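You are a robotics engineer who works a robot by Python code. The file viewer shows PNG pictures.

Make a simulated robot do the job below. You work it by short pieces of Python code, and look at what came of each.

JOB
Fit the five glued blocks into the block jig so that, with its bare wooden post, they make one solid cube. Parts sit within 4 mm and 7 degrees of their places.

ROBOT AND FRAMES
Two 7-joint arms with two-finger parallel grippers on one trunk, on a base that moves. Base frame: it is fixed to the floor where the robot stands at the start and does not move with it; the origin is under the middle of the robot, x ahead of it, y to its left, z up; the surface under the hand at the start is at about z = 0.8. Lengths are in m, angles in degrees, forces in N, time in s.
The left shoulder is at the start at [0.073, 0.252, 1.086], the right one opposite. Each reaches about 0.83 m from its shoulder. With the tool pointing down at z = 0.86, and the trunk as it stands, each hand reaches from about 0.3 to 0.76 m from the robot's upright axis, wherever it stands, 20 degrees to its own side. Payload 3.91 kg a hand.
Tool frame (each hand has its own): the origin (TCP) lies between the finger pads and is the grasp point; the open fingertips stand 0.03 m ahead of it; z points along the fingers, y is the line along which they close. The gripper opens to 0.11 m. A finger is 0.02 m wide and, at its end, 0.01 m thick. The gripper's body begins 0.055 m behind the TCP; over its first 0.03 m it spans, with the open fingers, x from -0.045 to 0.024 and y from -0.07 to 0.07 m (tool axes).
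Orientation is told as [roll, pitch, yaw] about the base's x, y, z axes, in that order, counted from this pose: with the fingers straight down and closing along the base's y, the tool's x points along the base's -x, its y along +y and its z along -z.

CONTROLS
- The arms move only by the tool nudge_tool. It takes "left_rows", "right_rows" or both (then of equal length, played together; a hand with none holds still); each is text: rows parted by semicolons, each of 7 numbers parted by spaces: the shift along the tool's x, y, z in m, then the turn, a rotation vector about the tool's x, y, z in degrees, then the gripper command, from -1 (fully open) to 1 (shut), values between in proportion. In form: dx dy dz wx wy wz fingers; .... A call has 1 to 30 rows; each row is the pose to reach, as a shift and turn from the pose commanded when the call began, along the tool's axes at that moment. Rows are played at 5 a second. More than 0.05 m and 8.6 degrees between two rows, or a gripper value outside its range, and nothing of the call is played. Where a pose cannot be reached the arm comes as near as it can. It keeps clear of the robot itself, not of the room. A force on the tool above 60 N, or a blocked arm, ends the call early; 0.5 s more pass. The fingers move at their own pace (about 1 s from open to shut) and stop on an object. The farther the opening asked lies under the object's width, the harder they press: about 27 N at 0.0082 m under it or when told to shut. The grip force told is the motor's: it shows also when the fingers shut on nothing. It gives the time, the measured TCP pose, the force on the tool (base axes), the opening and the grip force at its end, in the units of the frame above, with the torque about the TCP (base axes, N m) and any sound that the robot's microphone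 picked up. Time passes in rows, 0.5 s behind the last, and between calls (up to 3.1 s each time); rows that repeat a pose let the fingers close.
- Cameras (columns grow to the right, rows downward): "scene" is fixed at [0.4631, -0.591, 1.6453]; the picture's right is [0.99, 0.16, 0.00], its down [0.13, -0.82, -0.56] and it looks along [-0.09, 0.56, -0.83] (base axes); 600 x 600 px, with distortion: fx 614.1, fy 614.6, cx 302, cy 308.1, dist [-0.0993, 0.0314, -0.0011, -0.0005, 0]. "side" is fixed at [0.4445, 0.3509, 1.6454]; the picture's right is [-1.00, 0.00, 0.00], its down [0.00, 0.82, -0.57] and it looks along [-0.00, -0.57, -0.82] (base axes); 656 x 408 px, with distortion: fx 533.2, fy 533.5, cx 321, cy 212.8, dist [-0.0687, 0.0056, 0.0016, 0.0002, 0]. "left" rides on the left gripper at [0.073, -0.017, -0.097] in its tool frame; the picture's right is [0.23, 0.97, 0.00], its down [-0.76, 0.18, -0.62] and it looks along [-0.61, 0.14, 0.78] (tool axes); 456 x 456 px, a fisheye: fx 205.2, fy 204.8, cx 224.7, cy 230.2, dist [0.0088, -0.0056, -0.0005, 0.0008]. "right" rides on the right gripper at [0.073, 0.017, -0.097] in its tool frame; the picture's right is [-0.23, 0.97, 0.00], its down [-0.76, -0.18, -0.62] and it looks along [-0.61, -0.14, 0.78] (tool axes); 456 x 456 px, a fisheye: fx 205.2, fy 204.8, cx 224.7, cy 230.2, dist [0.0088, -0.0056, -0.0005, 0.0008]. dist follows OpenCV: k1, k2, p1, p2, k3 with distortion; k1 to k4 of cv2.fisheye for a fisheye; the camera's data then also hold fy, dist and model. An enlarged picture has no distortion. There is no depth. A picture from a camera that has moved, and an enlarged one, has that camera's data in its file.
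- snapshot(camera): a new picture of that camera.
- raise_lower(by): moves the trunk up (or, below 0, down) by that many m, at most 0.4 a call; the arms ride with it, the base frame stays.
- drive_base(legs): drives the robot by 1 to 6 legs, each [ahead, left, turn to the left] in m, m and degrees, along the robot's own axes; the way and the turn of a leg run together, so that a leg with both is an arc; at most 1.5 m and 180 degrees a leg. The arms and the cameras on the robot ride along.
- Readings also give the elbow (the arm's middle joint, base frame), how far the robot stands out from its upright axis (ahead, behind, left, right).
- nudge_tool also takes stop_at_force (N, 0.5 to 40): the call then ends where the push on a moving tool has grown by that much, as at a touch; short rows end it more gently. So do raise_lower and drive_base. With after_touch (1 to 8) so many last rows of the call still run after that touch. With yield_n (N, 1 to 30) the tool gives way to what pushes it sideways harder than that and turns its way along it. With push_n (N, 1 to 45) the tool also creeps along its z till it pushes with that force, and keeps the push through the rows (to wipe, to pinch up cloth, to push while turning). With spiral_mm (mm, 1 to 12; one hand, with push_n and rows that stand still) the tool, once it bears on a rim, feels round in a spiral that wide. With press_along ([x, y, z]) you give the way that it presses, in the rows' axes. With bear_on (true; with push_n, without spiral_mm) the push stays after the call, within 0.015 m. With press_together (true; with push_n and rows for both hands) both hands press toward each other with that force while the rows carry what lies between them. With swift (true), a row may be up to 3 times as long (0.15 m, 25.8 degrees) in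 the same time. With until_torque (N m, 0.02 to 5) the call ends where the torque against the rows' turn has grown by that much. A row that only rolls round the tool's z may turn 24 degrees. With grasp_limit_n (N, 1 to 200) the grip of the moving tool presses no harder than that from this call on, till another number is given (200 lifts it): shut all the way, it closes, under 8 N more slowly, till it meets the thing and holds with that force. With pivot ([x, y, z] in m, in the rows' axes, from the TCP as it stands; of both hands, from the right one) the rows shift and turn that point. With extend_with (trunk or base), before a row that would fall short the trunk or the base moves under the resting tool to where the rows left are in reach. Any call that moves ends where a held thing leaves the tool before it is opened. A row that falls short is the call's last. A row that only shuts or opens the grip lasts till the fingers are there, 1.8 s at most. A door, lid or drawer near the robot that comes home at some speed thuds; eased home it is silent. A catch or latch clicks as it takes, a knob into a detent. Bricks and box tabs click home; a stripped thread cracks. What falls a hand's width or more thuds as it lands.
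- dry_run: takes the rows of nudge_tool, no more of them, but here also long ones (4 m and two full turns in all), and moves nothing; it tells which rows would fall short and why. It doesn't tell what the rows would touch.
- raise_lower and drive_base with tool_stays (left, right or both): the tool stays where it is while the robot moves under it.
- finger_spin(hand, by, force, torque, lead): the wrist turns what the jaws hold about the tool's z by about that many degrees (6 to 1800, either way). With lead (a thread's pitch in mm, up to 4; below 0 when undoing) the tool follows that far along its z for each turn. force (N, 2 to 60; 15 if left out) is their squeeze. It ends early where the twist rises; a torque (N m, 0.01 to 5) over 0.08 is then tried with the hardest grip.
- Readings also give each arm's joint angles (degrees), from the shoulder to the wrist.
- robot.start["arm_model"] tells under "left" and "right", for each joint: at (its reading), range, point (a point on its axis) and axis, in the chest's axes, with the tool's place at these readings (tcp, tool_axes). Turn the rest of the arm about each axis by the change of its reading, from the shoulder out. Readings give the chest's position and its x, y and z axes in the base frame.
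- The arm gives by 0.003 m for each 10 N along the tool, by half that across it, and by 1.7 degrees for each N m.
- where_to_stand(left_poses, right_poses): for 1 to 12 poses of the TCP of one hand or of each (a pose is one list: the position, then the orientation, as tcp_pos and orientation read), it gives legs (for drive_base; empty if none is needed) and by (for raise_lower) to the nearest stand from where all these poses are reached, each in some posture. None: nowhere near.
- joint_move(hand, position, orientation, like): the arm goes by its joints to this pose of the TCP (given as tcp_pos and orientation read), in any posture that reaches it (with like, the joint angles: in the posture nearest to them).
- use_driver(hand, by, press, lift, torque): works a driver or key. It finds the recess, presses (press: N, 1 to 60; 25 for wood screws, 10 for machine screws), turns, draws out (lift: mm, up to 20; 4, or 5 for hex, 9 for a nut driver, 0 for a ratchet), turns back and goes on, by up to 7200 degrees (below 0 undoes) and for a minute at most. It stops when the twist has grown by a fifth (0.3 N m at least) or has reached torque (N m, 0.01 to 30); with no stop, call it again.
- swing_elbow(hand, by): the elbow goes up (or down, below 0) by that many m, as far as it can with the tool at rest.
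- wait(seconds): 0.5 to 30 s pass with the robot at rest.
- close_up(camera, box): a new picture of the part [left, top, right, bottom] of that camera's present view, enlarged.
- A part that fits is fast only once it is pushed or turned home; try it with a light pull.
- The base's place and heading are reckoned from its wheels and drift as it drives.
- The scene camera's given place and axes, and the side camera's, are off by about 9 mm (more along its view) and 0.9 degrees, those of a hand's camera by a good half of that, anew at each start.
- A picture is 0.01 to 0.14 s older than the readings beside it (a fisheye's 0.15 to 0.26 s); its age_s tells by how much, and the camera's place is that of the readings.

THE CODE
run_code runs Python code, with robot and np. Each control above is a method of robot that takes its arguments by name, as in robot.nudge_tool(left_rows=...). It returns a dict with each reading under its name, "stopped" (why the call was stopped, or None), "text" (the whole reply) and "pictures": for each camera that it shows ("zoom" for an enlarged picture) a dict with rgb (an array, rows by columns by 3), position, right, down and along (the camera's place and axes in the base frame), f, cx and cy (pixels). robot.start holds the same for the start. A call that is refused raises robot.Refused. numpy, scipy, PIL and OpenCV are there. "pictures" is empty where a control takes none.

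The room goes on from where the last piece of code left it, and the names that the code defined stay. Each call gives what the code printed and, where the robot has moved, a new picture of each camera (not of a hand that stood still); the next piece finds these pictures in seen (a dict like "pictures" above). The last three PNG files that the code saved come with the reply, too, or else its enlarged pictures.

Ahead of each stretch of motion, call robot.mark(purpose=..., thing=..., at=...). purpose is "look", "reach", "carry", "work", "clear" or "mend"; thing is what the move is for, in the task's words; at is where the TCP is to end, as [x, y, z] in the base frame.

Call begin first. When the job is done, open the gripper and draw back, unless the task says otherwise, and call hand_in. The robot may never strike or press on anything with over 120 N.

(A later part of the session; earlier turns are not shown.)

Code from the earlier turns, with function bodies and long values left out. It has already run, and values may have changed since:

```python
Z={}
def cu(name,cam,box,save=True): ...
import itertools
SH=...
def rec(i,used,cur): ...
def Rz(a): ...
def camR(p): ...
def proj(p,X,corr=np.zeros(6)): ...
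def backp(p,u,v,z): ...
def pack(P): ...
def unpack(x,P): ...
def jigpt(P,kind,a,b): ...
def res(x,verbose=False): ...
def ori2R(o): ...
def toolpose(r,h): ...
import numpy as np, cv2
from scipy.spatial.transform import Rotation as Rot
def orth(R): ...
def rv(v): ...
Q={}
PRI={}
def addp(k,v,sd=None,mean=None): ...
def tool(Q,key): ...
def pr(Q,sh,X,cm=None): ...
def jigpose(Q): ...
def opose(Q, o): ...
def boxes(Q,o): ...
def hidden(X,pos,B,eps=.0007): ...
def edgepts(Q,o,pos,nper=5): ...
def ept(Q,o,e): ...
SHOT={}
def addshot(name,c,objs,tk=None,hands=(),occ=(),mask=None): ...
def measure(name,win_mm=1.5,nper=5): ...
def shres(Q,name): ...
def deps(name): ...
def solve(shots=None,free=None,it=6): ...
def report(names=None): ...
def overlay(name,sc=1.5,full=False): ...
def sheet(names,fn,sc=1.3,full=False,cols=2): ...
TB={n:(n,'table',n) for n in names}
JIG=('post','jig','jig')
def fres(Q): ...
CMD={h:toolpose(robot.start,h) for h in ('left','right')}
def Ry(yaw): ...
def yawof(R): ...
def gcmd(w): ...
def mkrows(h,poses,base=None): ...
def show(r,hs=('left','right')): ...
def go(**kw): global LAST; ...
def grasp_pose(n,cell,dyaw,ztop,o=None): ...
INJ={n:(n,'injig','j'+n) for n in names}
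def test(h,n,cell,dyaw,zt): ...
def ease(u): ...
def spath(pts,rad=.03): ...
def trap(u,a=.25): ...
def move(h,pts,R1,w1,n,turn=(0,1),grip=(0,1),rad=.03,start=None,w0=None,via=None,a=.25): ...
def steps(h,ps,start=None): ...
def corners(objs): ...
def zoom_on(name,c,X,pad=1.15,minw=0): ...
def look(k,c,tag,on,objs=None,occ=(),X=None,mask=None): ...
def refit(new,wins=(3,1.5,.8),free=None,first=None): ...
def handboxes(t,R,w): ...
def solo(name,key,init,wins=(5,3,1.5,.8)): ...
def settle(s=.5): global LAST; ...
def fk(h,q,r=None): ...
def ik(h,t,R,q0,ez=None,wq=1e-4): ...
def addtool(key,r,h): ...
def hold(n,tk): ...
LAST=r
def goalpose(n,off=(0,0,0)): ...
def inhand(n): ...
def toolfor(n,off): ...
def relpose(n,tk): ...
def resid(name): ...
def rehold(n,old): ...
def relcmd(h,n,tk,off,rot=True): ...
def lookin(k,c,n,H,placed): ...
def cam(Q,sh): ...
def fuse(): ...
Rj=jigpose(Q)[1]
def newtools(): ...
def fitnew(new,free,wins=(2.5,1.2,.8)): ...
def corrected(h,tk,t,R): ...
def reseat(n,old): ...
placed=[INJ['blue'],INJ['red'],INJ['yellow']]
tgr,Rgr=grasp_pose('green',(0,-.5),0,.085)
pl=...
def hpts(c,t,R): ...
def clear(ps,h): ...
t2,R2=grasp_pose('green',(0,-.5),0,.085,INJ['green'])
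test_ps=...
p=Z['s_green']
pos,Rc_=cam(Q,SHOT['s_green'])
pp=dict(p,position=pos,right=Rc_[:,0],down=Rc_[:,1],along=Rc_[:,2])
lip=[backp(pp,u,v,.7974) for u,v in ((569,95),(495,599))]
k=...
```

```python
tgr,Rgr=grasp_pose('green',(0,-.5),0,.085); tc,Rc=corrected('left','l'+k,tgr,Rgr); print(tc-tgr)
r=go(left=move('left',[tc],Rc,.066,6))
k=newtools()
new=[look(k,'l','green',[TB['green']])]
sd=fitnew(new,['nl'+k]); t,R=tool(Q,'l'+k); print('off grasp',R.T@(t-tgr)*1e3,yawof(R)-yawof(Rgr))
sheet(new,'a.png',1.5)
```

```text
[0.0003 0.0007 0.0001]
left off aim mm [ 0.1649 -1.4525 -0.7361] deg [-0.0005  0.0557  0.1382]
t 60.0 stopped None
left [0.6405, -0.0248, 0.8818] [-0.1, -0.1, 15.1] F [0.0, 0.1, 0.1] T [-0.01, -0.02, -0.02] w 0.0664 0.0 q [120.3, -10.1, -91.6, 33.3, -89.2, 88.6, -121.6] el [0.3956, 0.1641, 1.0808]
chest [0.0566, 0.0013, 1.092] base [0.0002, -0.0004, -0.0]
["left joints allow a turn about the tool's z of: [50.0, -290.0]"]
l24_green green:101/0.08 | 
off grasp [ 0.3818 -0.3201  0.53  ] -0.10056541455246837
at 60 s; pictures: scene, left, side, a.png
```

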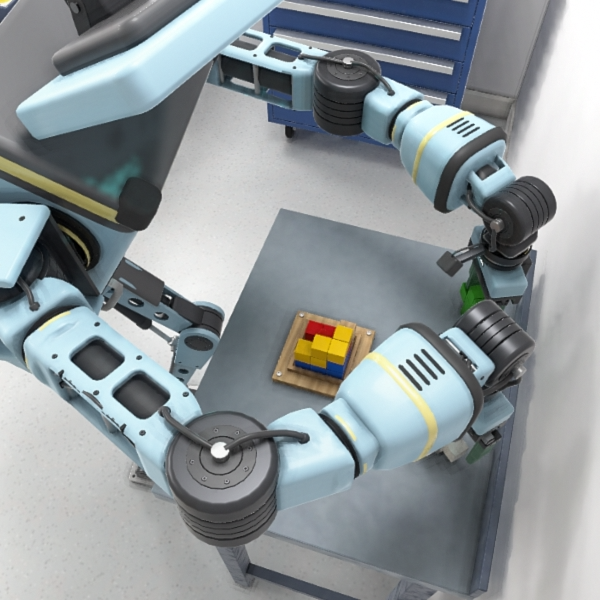

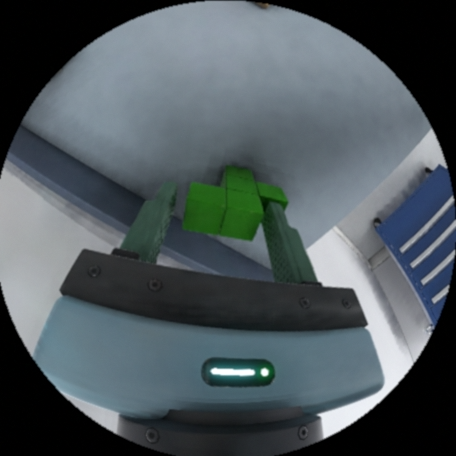

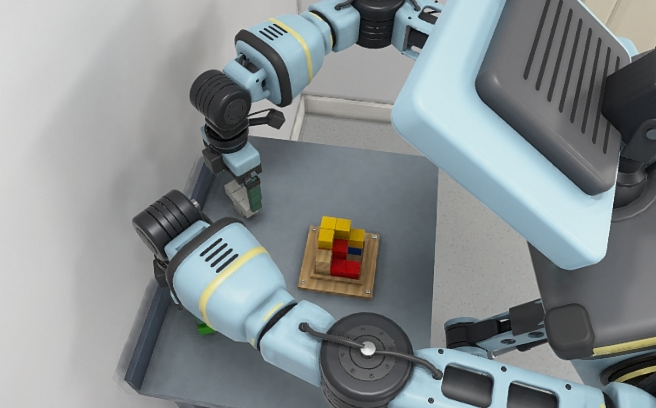

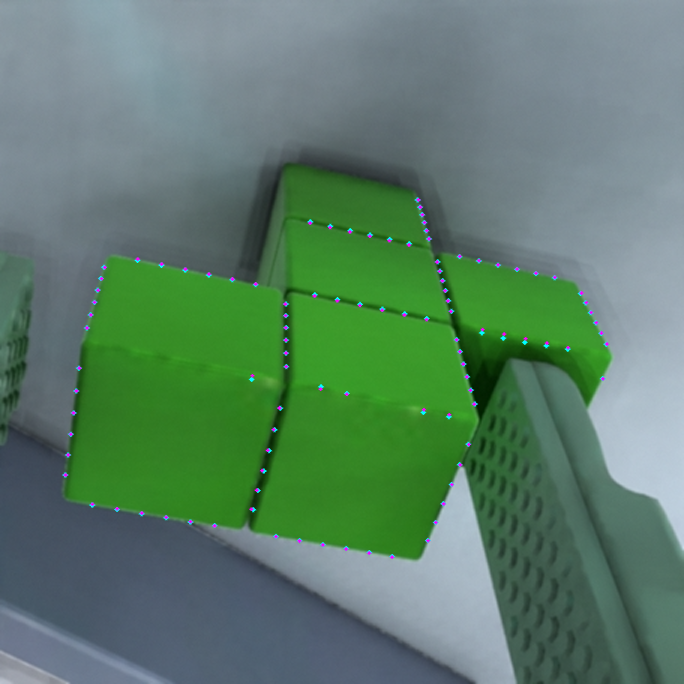

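```python
t0,Rc=CMD['left']
r=go(left=[(t0,Rc,0.)])
k=newtools(); hold('green','l'+k); HG=('green','hand','hgreen','l'+k)
new=[look(k,'l','green',[HG])]
sd=fitnew(new,['hgreen']); print(Q['hgreen'],inhand('green')); t,R=opose(Q,HG); print(t,Rot.from_matrix(R).as_euler('xyz',degrees=True),Q['green'],Q['zt'])
G_=np.array([p for p in itertools.product(np.linspace(-1,1,5),repeat=3) if max(map(abs,p))==1])*.01225
def pclear(n,ps,obst,h):
    th,Rh=inhand(n); L=np.concatenate([G_+(np.array(c)+[0,0,.5])*.025-[0,0,.00025] for c in SH[n]])@Rh.T+th; B=[b for o in obst for b in boxes(Q,o)]; out=[]
    pp=[CMD[h]]+[p[:2] for p in ps]
    for a,b in zip(pp,pp[1:]):
        d=[]
        for u in (.33,.66,1):
            X=(L@a[1].T+a[0])*(1-u)+(L@b[1].T+b[0])*u
            d.append(min(np.linalg.norm(np.maximum(np.abs((X-c)@R)-hh,0),axis=1).min() for c,R,hh in B))
        out.append(round(min(d)*1e3,1))
    return np.array(out)
t1,R1=toolfor('green',(-4.5,4.5,31)); t0=CMD['left'][0]
ps=move('left',[t0+[-.002,0,.04],np.array([.52,-.05,.975]),np.r_[t1[:2]+[-.004,.004],.985],t1],R1,0.,18,turn=(.12,.75),rad=.035,a=.25); print(steps('left',ps),t1,yawof(R1))
print(pclear('green',ps,[JIG]+placed,'left'),clear(ps,'left'))
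txt=robot.dry_run(left_rows=mkrows('left',ps))['text']; print(txt)
sheet(new,'a.png',1.5)
```

```text
left off aim mm [ 0.1649 -1.4525 -0.5361] deg [-0.0005  0.0557  0.1382]
t 61.0 stopped None
left [0.6405, -0.0248, 0.882] [-0.1, -0.1, 15.1] F [0.4, 0.1, 0.6] T [0.02, 0.0, 0.01] w 0.0487 26.8 q [120.3, -10.1, -91.6, 33.3, -89.2, 88.6, -121.7] el [0.3956, 0.1641, 1.0808]
chest [0.0566, 0.0013, 1.092] base [0.0002, -0.0004, -0.0]
["left joints allow a turn about the tool's z of: [50.0, -290.0]"]
l25_green green:96/0.08 | 
[-0.0002 -0.0008  0.0003  0.0038 -0.0004 -0.0014] (array([0.0002, 0.0123, 0.0849]), array([[-1.    ,  0.0022, -0.0013],
       [ 0.0022,  1.    ,  0.0021],
       [ 0.0013,  0.0021, -1.    ]]))
[ 0.637  -0.013   0.7971] [-0.166  -0.0665 15.1885] [ 0.6368 -0.012  15.1483] [0.7974]
(np.float64(0.0276), np.float64(2.49)) [ 0.3812 -0.1258  0.9251] -9.062040558859708
[149.1 148.7 147.6 137.2 118.6 101.5  89.7  78.2  57.8  41.6  34.2  21.5  15.8  13.   10.1   5.9   5.2   4.9] 0.045
every row is in reach
at 61 s; pictures: scene, left, side, a.png
```

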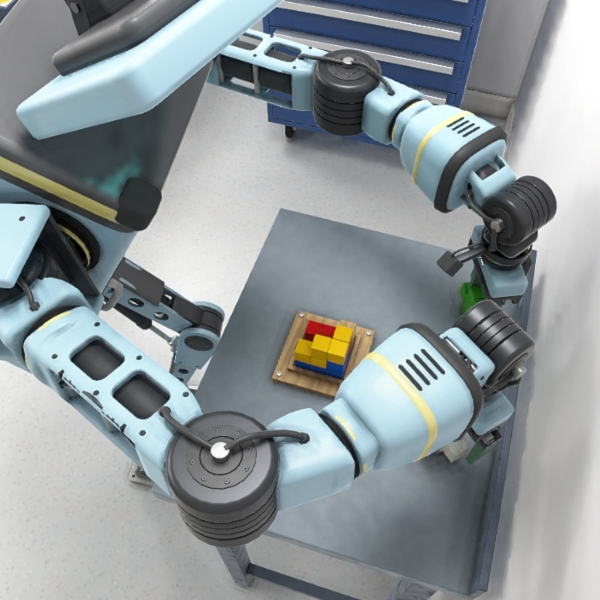

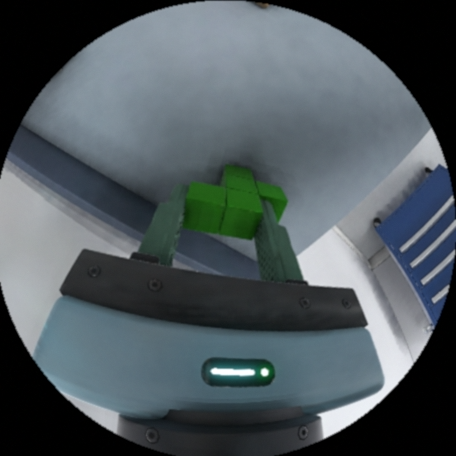

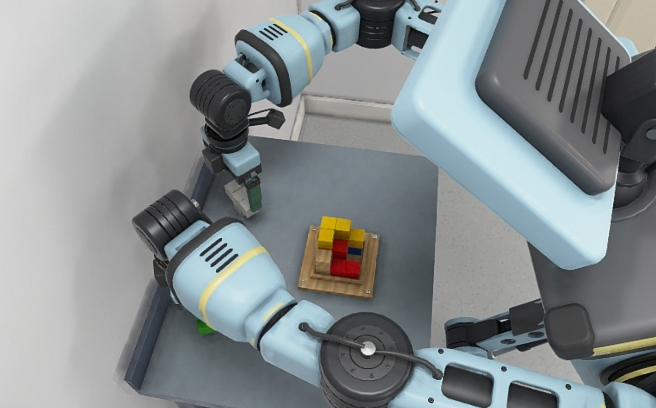

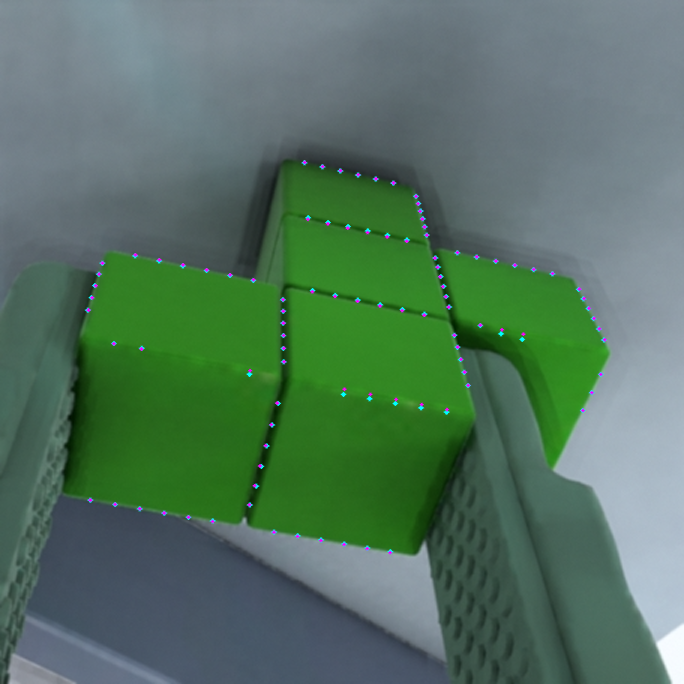

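```python
ps=move('left',[t0+[-.002,0,.04],np.array([.52,-.05,.975]),np.r_[t1[:2]+[-.004,.005],.985],t1+[0,.001,0]],R1,0.,20,turn=(.12,.75),rad=.035,a=.3)
robot.mark(purpose='carry',thing='green block',at=toolfor('green',(-.6,-.3,0))[0].tolist())
r=go(left=ps)
old=k; k=newtools(); rehold('green',old); HG=('green','hand','hgreen','l'+k)
new=lookin(k,'l','green',HG,placed)+[look(k,'s','jig',[JIG,HG],objs=[HG,JIG]+placed,mask=lambda u,v:u+.8*v>860)]
sd=fitnew(new,['hgreen','nl'+k]); print(relpose('green','l'+k),Q['hgreen'],(tool(Q,'l'+k)[0]-CMD['left'][0])*1e3)
sheet(new,'a.png',1.5)
```

```text
left off aim mm [ 0.4277 -2.3008  0.4409] deg [ 0.0604 -0.1366  0.1622]
t 65.4 stopped None
left [0.3816, -0.1271, 0.9255] [0.2, -0.2, -8.9] F [-0.4, -0.2, 0.0] T [0.01, -0.02, 0.03] w 0.0487 26.6 q [124.9, -7.1, -88.1, 91.7, -86.1, 91.5, -89.9] el [0.398, 0.1804, 1.1053]
chest [0.0566, 0.0013, 1.092] base [0.0002, -0.0004, -0.0]
["left joints allow a turn about the tool's z of: [80.0, -260.0]"]
l26_green green:91/0.09 post:26/0.07 blue:11/0.07 red:16/0.15 yellow:60/0.06 | l26_jig green:90/0.08 post:34/0.05 blue:11/0.09 red:16/0.19 yellow:60/0.18 | s26_jig post:32/0.16 blue:42/0.27 red:5/0.08 yellow:84/0.07 | 
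(array([-3.7579,  4.4189, 31.7034]), array([ 0.1853, -0.0434,  0.1337])) [-0.0003 -0.0008  0.0002  0.0035  0.0013 -0.0005] [ 0.6168 -1.4666  0.5648]
at 65 s; pictures: scene, left, side, a.png
```

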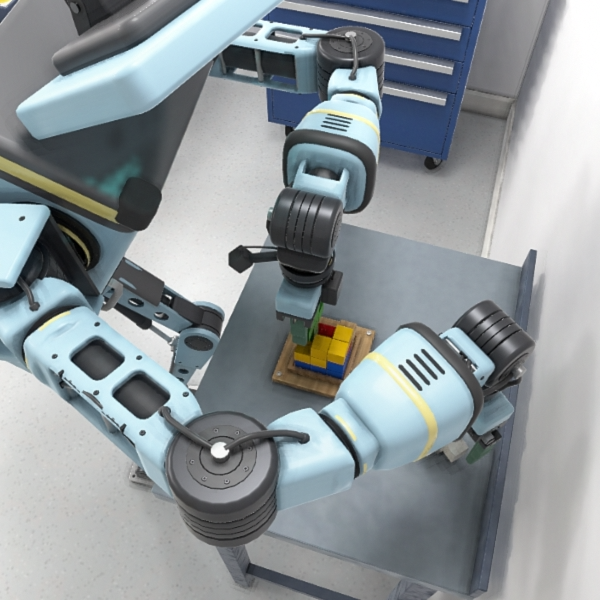

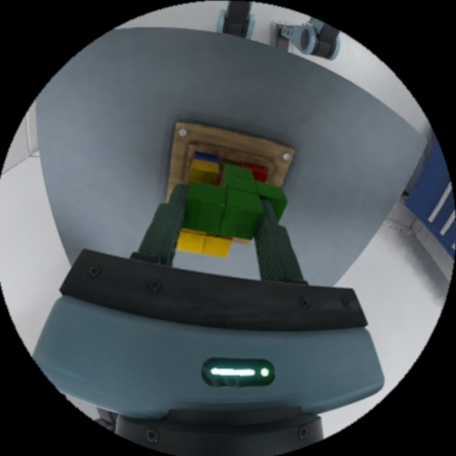

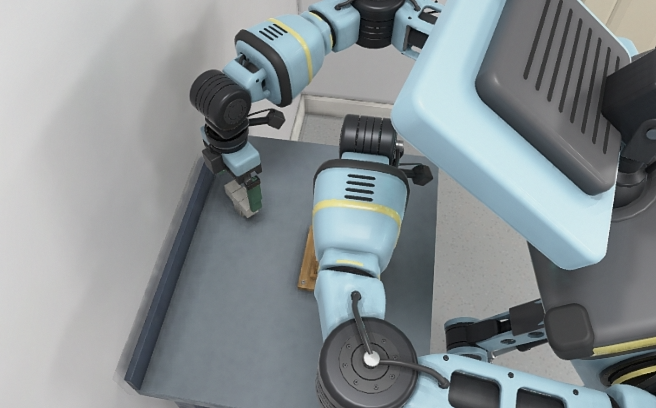

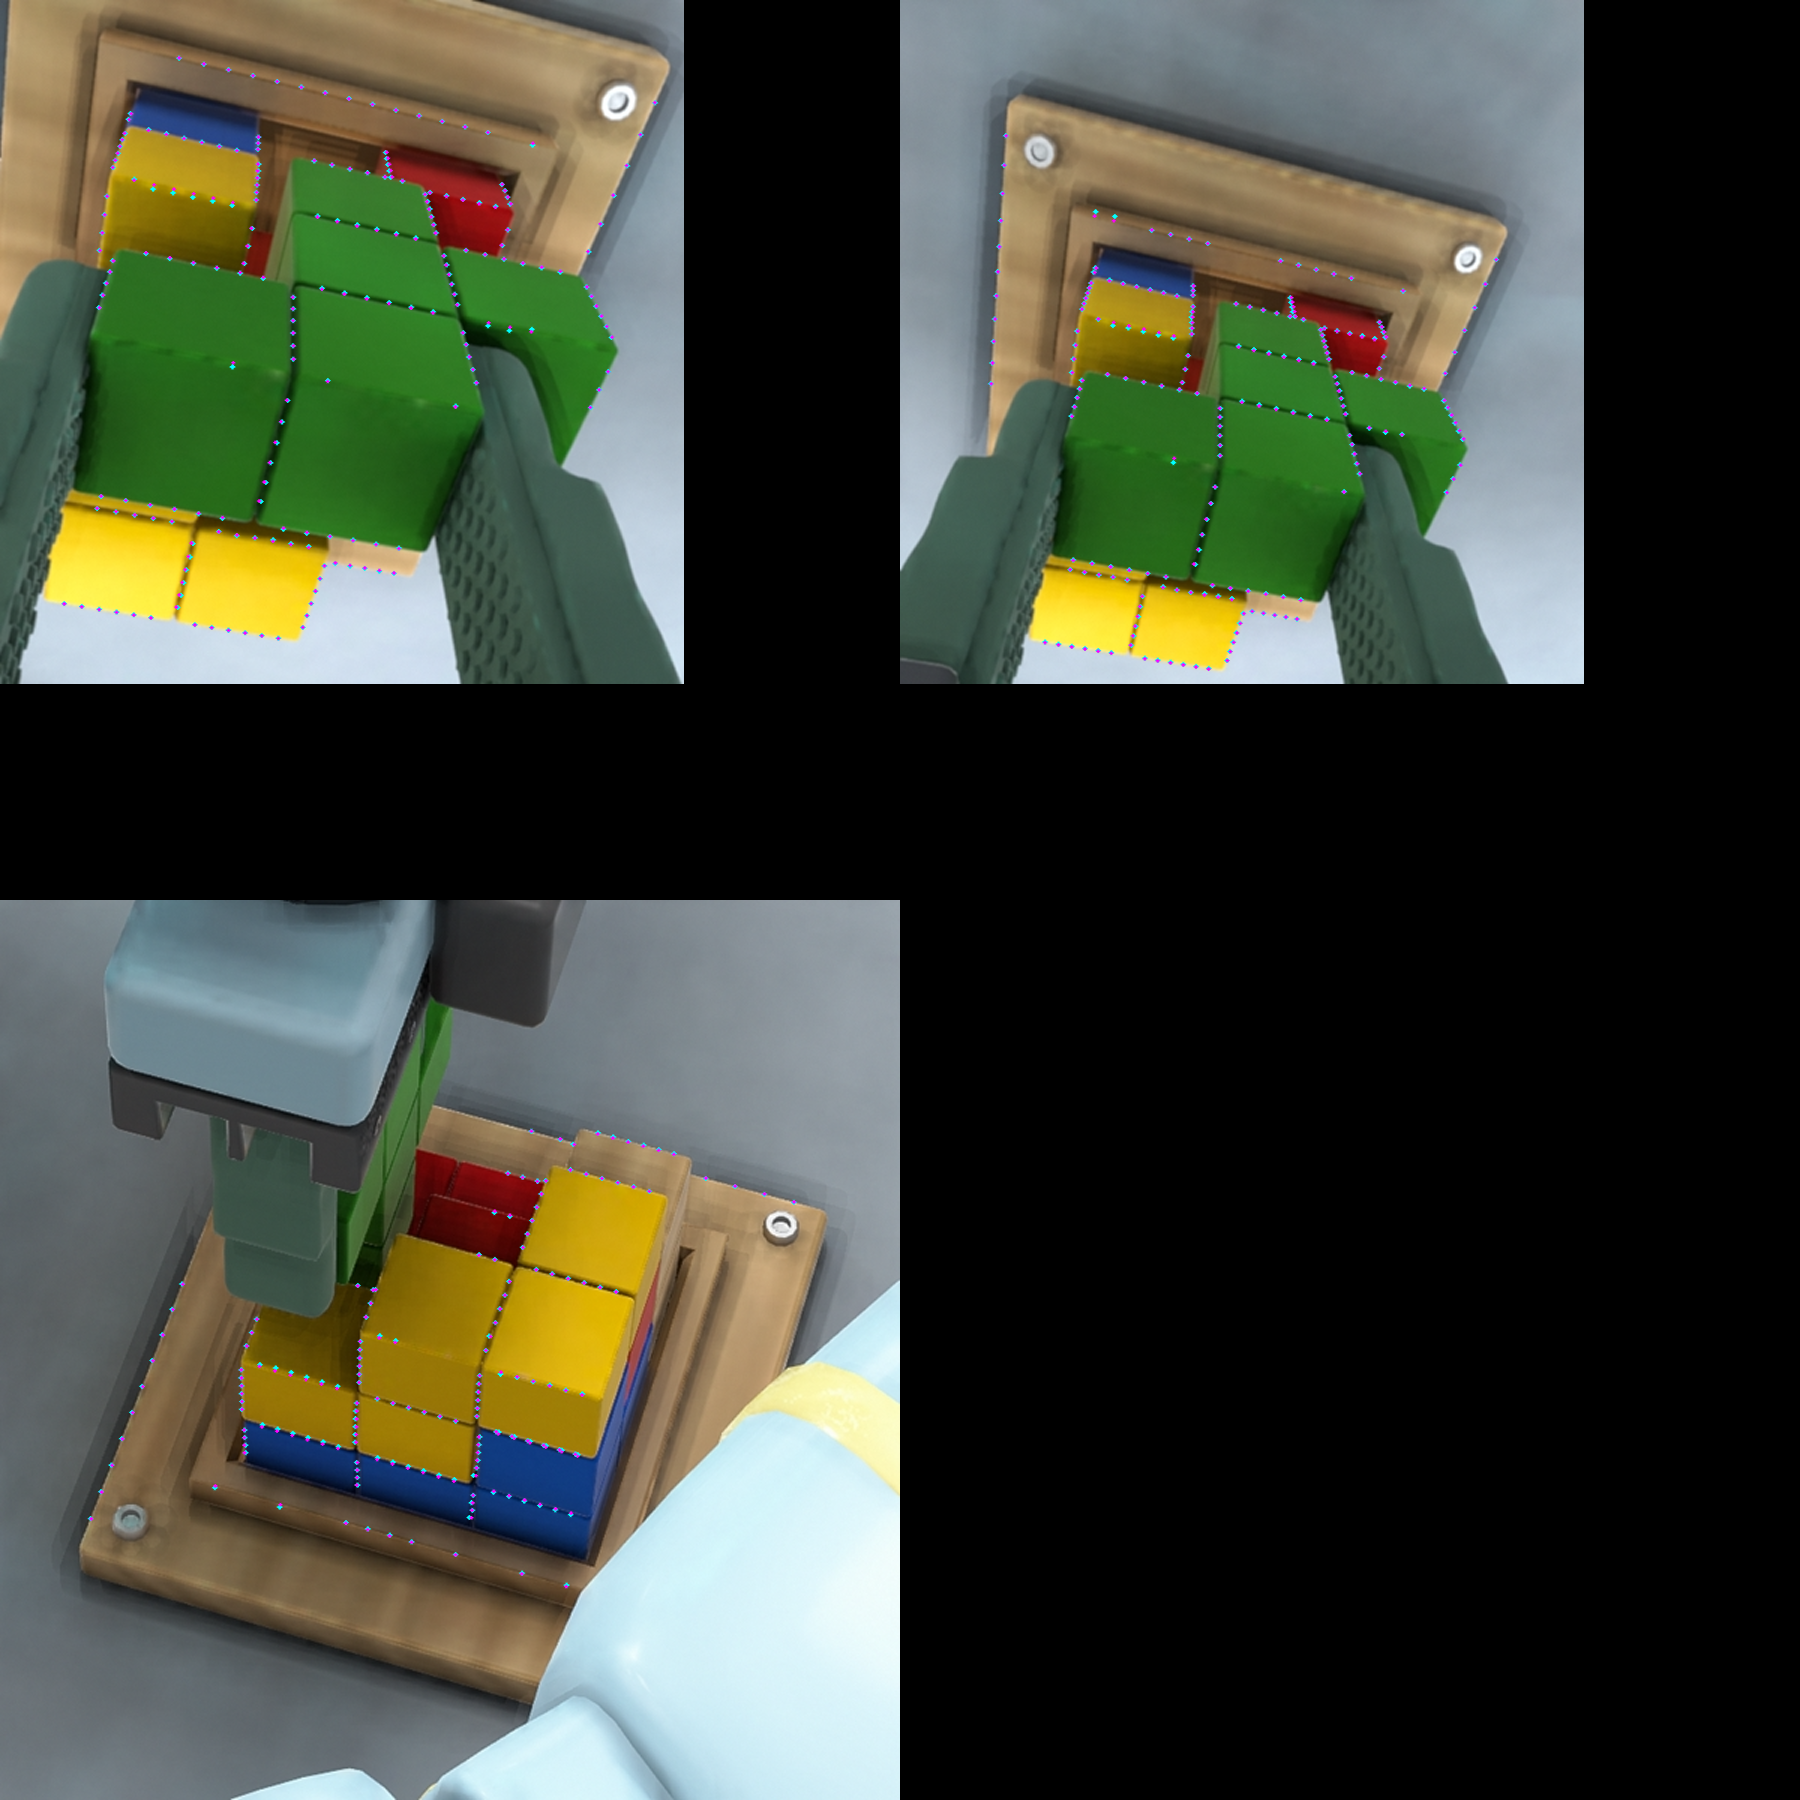

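```python
offs=[(-3.6,3.4,31),(-3.3,1.7,29.7),(-2.9,.3,28.3),(-2.6,-.25,27.2),(-2.5,-.3,26.5),(-2.5,-.3,26.4)]
ps=[relcmd('left','green','l'+k,o)+(0.,) for o in offs]
r=go(left=ps,stop_at_force=5)
old=k; k=newtools(); rehold('green',old); HG=('green','hand','hgreen','l'+k)
new=lookin(k,'l','green',HG,placed)
sd=fitnew(new,['hgreen','nl'+k]); print(relpose('green','l'+k),Q['hgreen'],(tool(Q,'l'+k)[0]-CMD['left'][0])*1e3)
sheet(new,'a.png',1.9)
```

```text
left off aim mm [ 0.2411 -0.209   0.9035] deg [ 0.1535 -0.0938  0.0958]
t 67.0 stopped None
left [0.382, -0.1296, 0.9207] [0.1, -0.1, -9.1] F [-1.3, -0.8, -0.8] T [0.01, 0.02, 0.0] w 0.0487 27.3 q [124.4, -7.8, -88.6, 90.9, -86.7, 90.9, -90.5] el [0.3987, 0.1752, 1.1051]
chest [0.0566, 0.0013, 1.092] base [0.0002, -0.0004, -0.0]
["left joints allow a turn about the tool's z of: [80.0, -260.0]"]
l27_green green:89/0.09 post:25/0.07 blue:13/0.07 red:16/0.18 yellow:59/0.08 | l27_jig green:88/0.08 post:29/0.10 blue:13/0.10 red:16/0.19 yellow:57/0.11 | 
(array([-3.1536, -0.4943, 25.981 ]), array([-0.0552,  0.0365, -0.2495])) [-0.0003 -0.0009  0.0002  0.004   0.0019 -0.0004] [-0.0638 -1.4507  0.1736]
at 67 s; pictures: scene, left, side, a.png
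```

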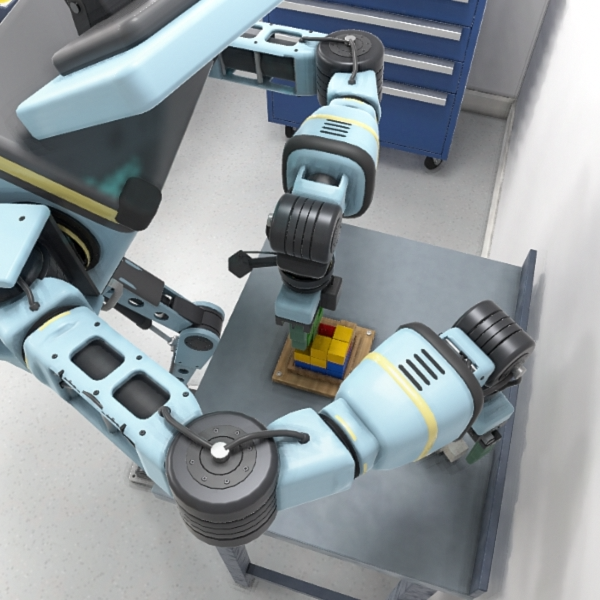

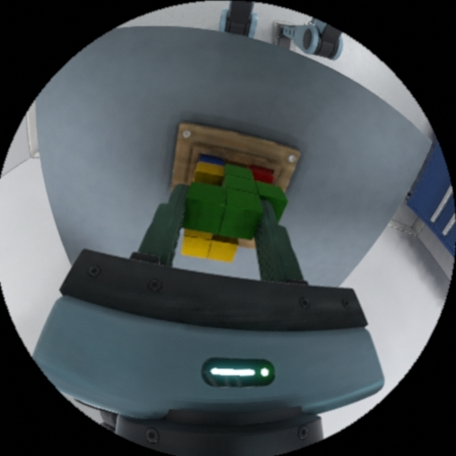

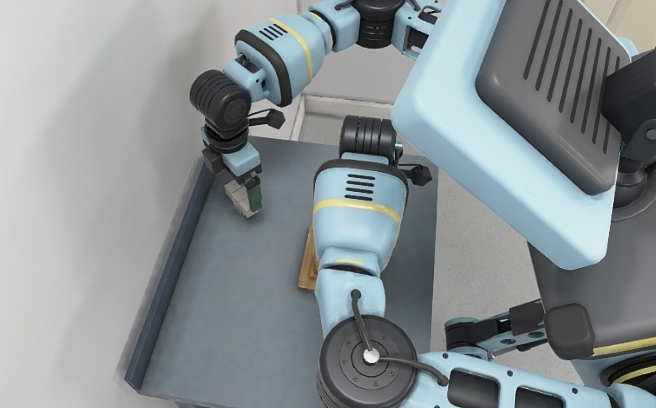

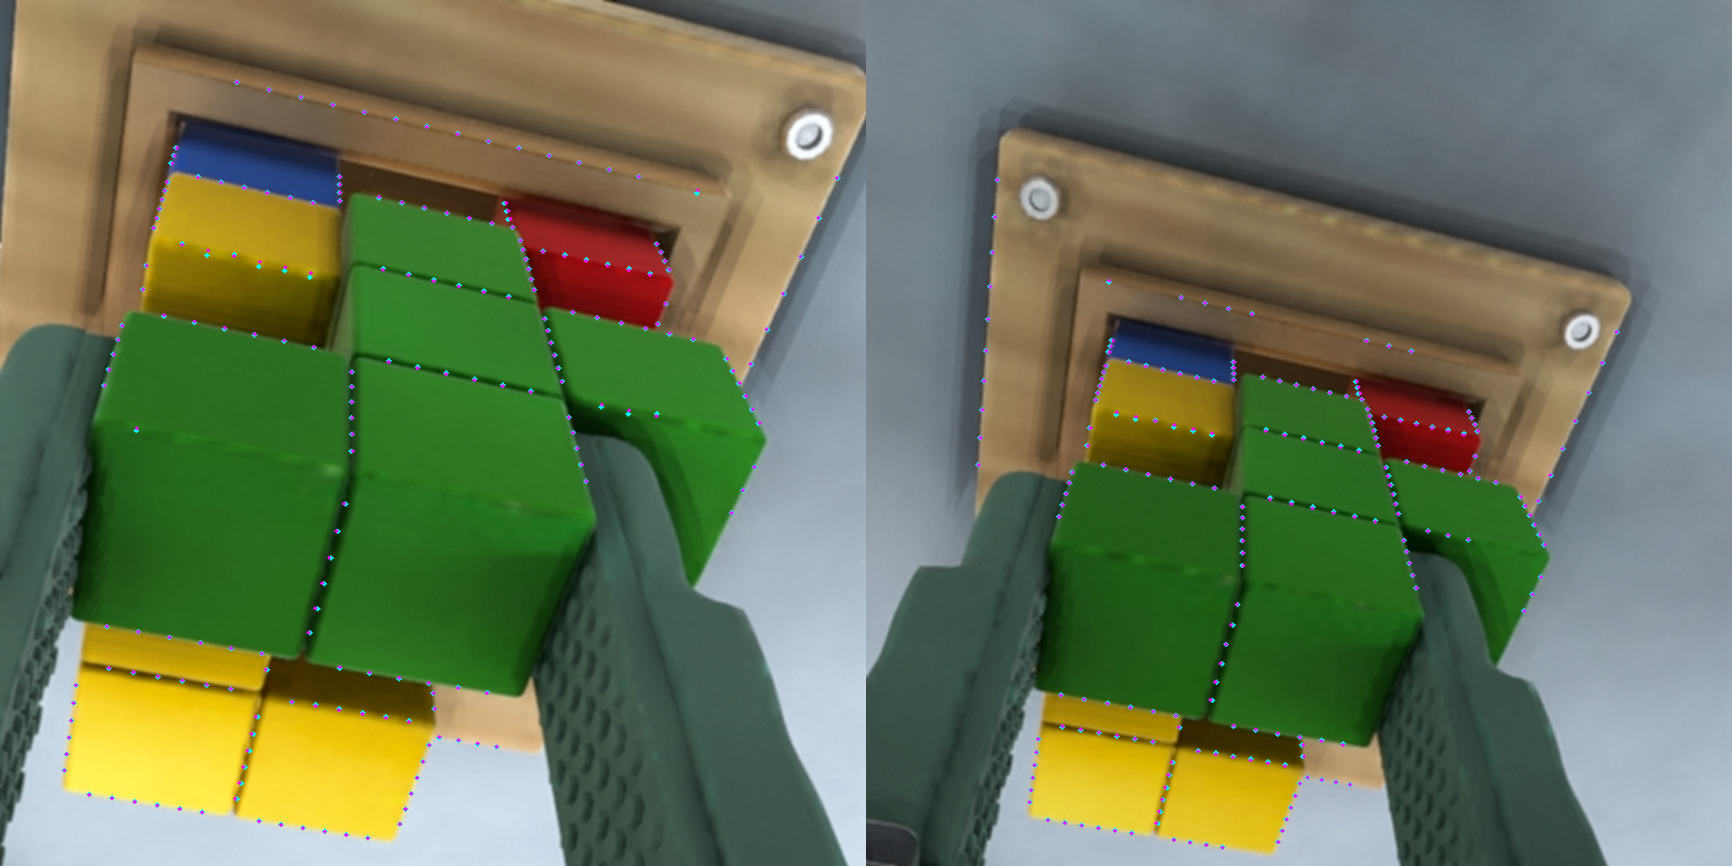

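```python
offs=[(-2.9,-.35,24.8),(-2.4,-.3,22.2),(-1.7,-.3,18.5),(-1.1,-.3,14.5),(-.7,-.3,10.8),(-.6,-.3,7.3),(-.6,-.3,4.2),(-.6,-.3,2),(-.6,-.3,1),(-.6,-.3,.9)]
ps=[relcmd('left','green','l'+k,o)+(0.,) for o in offs]
r=go(left=ps,stop_at_force=5)
old=k; k=newtools(); rehold('green',old); HG=('green','hand','hgreen','l'+k)
new=lookin(k,'l','green',HG,placed)+[look(k,'s','jig',[JIG,HG],objs=[HG,JIG]+placed,mask=lambda u,v:u+.8*v>860)]
sd=fitnew(new,['hgreen','nl'+k]); print(relpose('green','l'+k),Q['hgreen'],(tool(Q,'l'+k)[0]-CMD['left'][0])*1e3)
sheet(new,'a.png',1.5)
```

```text
left off aim mm [-0.399  -2.0235  0.5965] deg [ 0.1047 -0.0489 -0.1537]
t 69.2 stopped None
left [0.3839, -0.1317, 0.8953] [0.1, -0.1, -9.1] F [-0.9, -1.1, 0.3] T [0.01, -0.01, -0.04] w 0.0487 26.8 q [123.1, -7.7, -91.6, 90.7, -88.1, 88.0, -90.8] el [0.3987, 0.1781, 1.0953]
chest [0.0568, 0.0013, 1.0912] base [0.0002, -0.0004, -0.0]
["left joints allow a turn about the tool's z of: [80.0, -260.0]"]
l28_green green:88/0.08 post:24/0.08 blue:15/0.11 red:20/0.23 yellow:55/0.13 | l28_jig green:85/0.09 post:36/0.10 blue:15/0.19 red:20/0.19 yellow:60/0.19 | s28_jig post:34/0.15 blue:41/0.30 yellow:56/0.07 | 
(array([-0.7638,  0.0071,  0.5623]), array([-0.0466,  0.2212, -0.2288])) [-0.0003 -0.0008  0.0001  0.0041  0.0039 -0.0001] [ 0.1106 -1.108  -0.2586]
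at 69 s; pictures: scene, left, side, a.png
```

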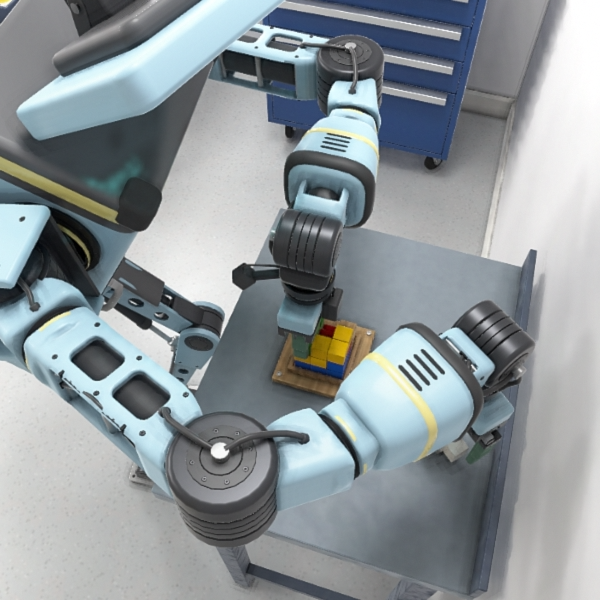

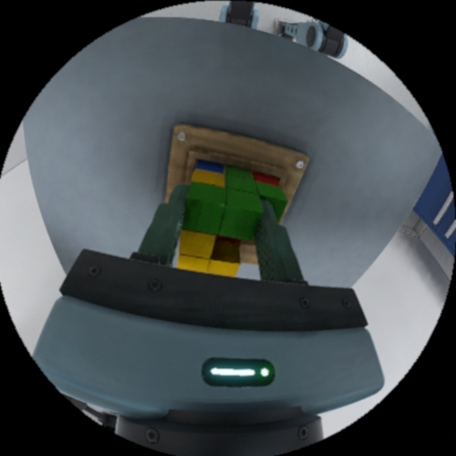

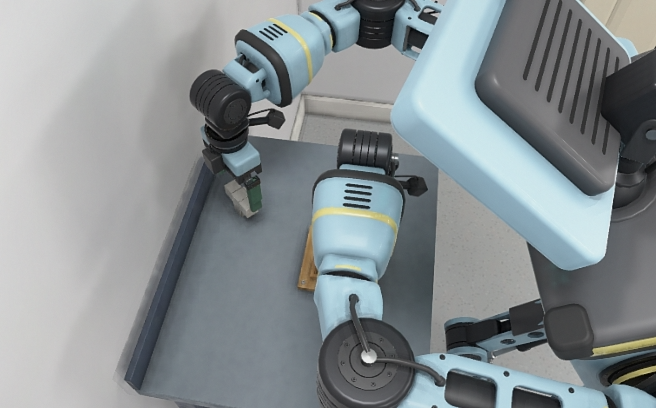

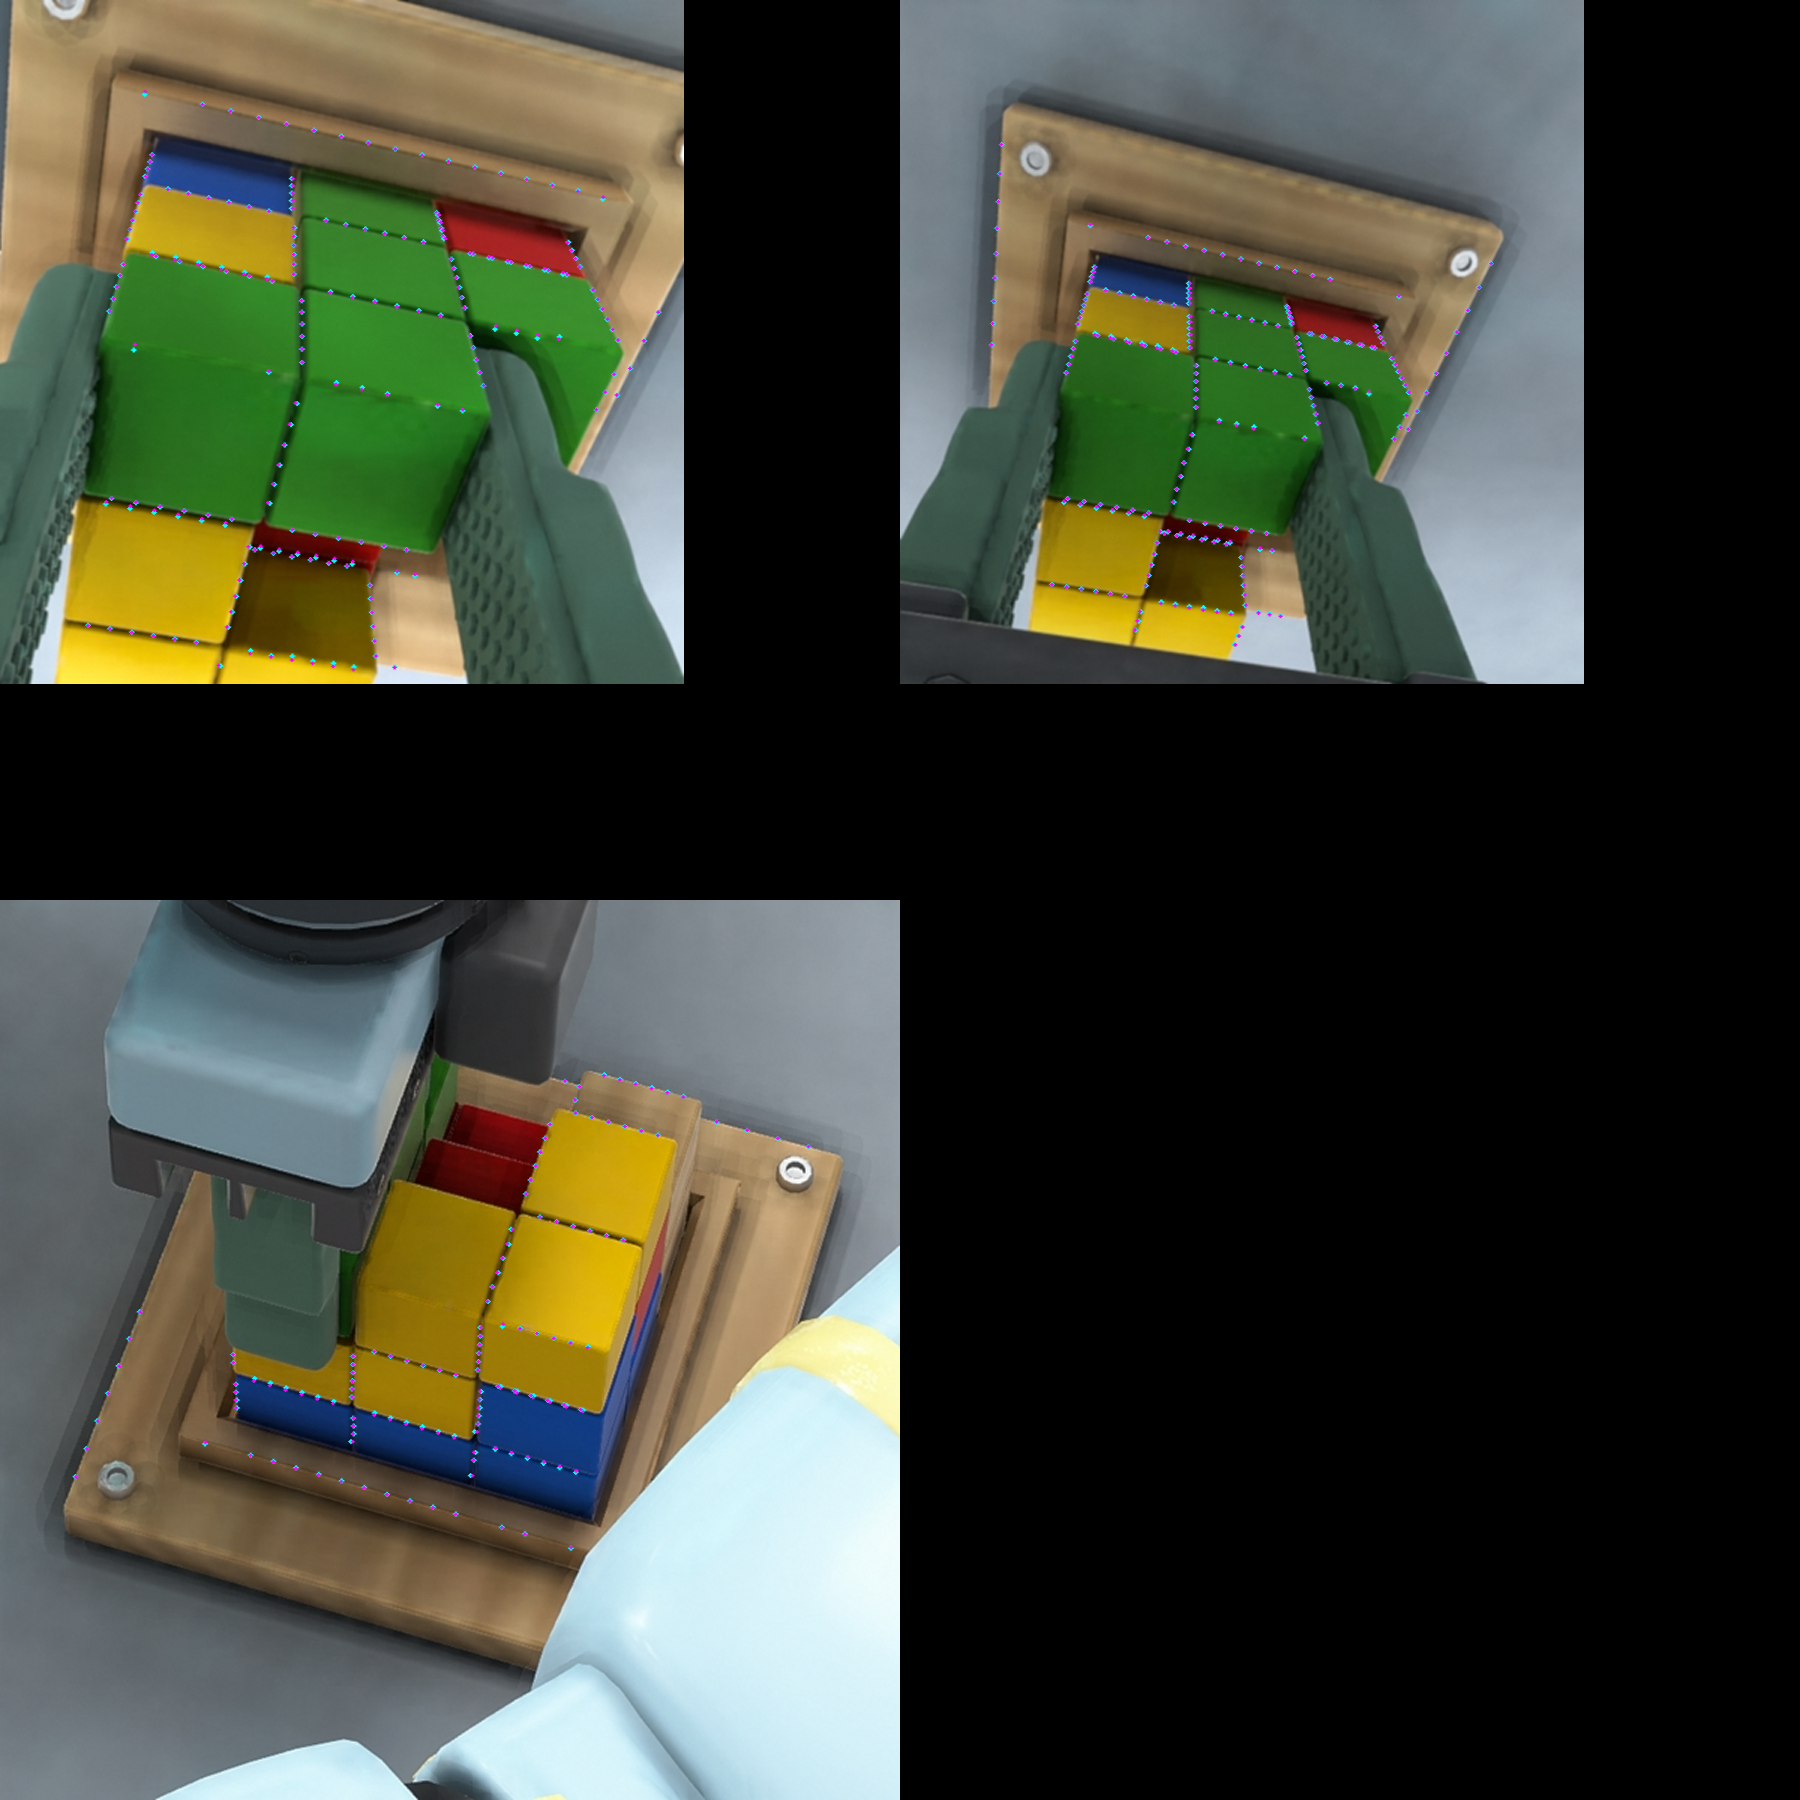

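```python
t0,Rc=CMD['left']; t0=t0+Rj@np.array([0,-.3,-.3])*1e-3
robot.mark(purpose='clear',thing='green block',at=[.33,.08,.98])
ps=[(t0,Rc,0.),(t0,Rc,.06)]
park=np.array([.33,.08,.98])
ps+=move('left',[t0+[0,0,.068],park],Rc,.06,13,start=(t0,Rc),w0=.06,rad=.028,a=.3)
print(steps('left',ps)); print(np.array([p[0] for p in ps[:9]]))
txt=robot.dry_run(left_rows=mkrows('left',ps))['text']; print(txt)
if 'every row' in txt:
    r=go(left=ps)
    for n in ('blue','red','yellow'): reseat(n,k)
    k=newtools(); PRI['jgreen']=(np.zeros(6),np.array([.002,.002,.0004,.006,.006,.02])); Q['jgreen'][:3]=[-.0007,-.0003,0]; placed=[INJ[n] for n in ('blue','red','yellow','green')]
    new=[look(k,'s','jig',[JIG]+placed,mask=lambda u,v:u+.8*v>860),look(k,'d','jig',[JIG]+placed),look(k,'l','jig',placed,objs=[JIG]+placed),look(k,'r','white',[TB['white']])]
    sd=fitnew(new,['jblue','jred','jyellow','jgreen','nl'+k,'nr'+k]); print(Q['jblue'],Q['jred'],Q['jyellow'],Q['jgreen'],Q['nr'+k])
    sheet(new,'a.png',1.3)
```

```text
(np.float64(0.0303), np.float64(0.0))
[[ 0.3843 -0.13    0.8944]
 [ 0.3843 -0.13    0.8944]
 [ 0.3843 -0.13    0.8983]
 [ 0.3843 -0.13    0.91  ]
 [ 0.3843 -0.13    0.9294]
 [ 0.3827 -0.1238  0.9552]
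 [ 0.3757 -0.0971  0.9652]
 [ 0.3682 -0.0678  0.9676]
 [ 0.3606 -0.0385  0.9701]]
every row is in reach
left off aim mm [ 0.6 -0.6 -0.6] deg [-0.124  -0.2152 -0.0542]
t 72.9 stopped None
left [0.3306, 0.0794, 0.9794] [-0.1, -0.3, -9.0] F [0.6, -0.4, 0.4] T [-0.01, -0.02, -0.04] w 0.0596 0.0 q [128.8, 27.9, -79.1, 131.0, -75.4, 96.3, -84.4] el [0.378, 0.3817, 1.13]
chest [0.0568, -0.0003, 1.0908] base [0.0002, -0.0004, -0.0]
["left joints allow a turn about the tool's z of: [90.0, -270.0]"]
s29_jig post:43/0.15 blue:41/0.31 red:16/0.15 yellow:90/0.07 green:74/0.08 | d29_jig post:72/0.11 red:55/0.21 yellow:66/0.11 green:60/0.10 | l29_jig post:80/0.11 blue:10/0.09 red:60/0.23 yellow:90/0.20 green:141/0.10 | r29_white white:91/0.04 | 
[ 0.0004 -0.0007  0.     -0.      0.     -0.0035] [ 0.0001  0.0001  0.     -0.     -0.      0.0061] [-0.     -0.0008  0.0001 -0.0005 -0.0011 -0.0039] [-0.0006 -0.0003  0.0003 -0.0017 -0.0003 -0.0016] [-0.0007  0.0013  0.0003  0.0006  0.0013 -0.0021]
at 73 s; pictures: scene, left, side, a.png
```

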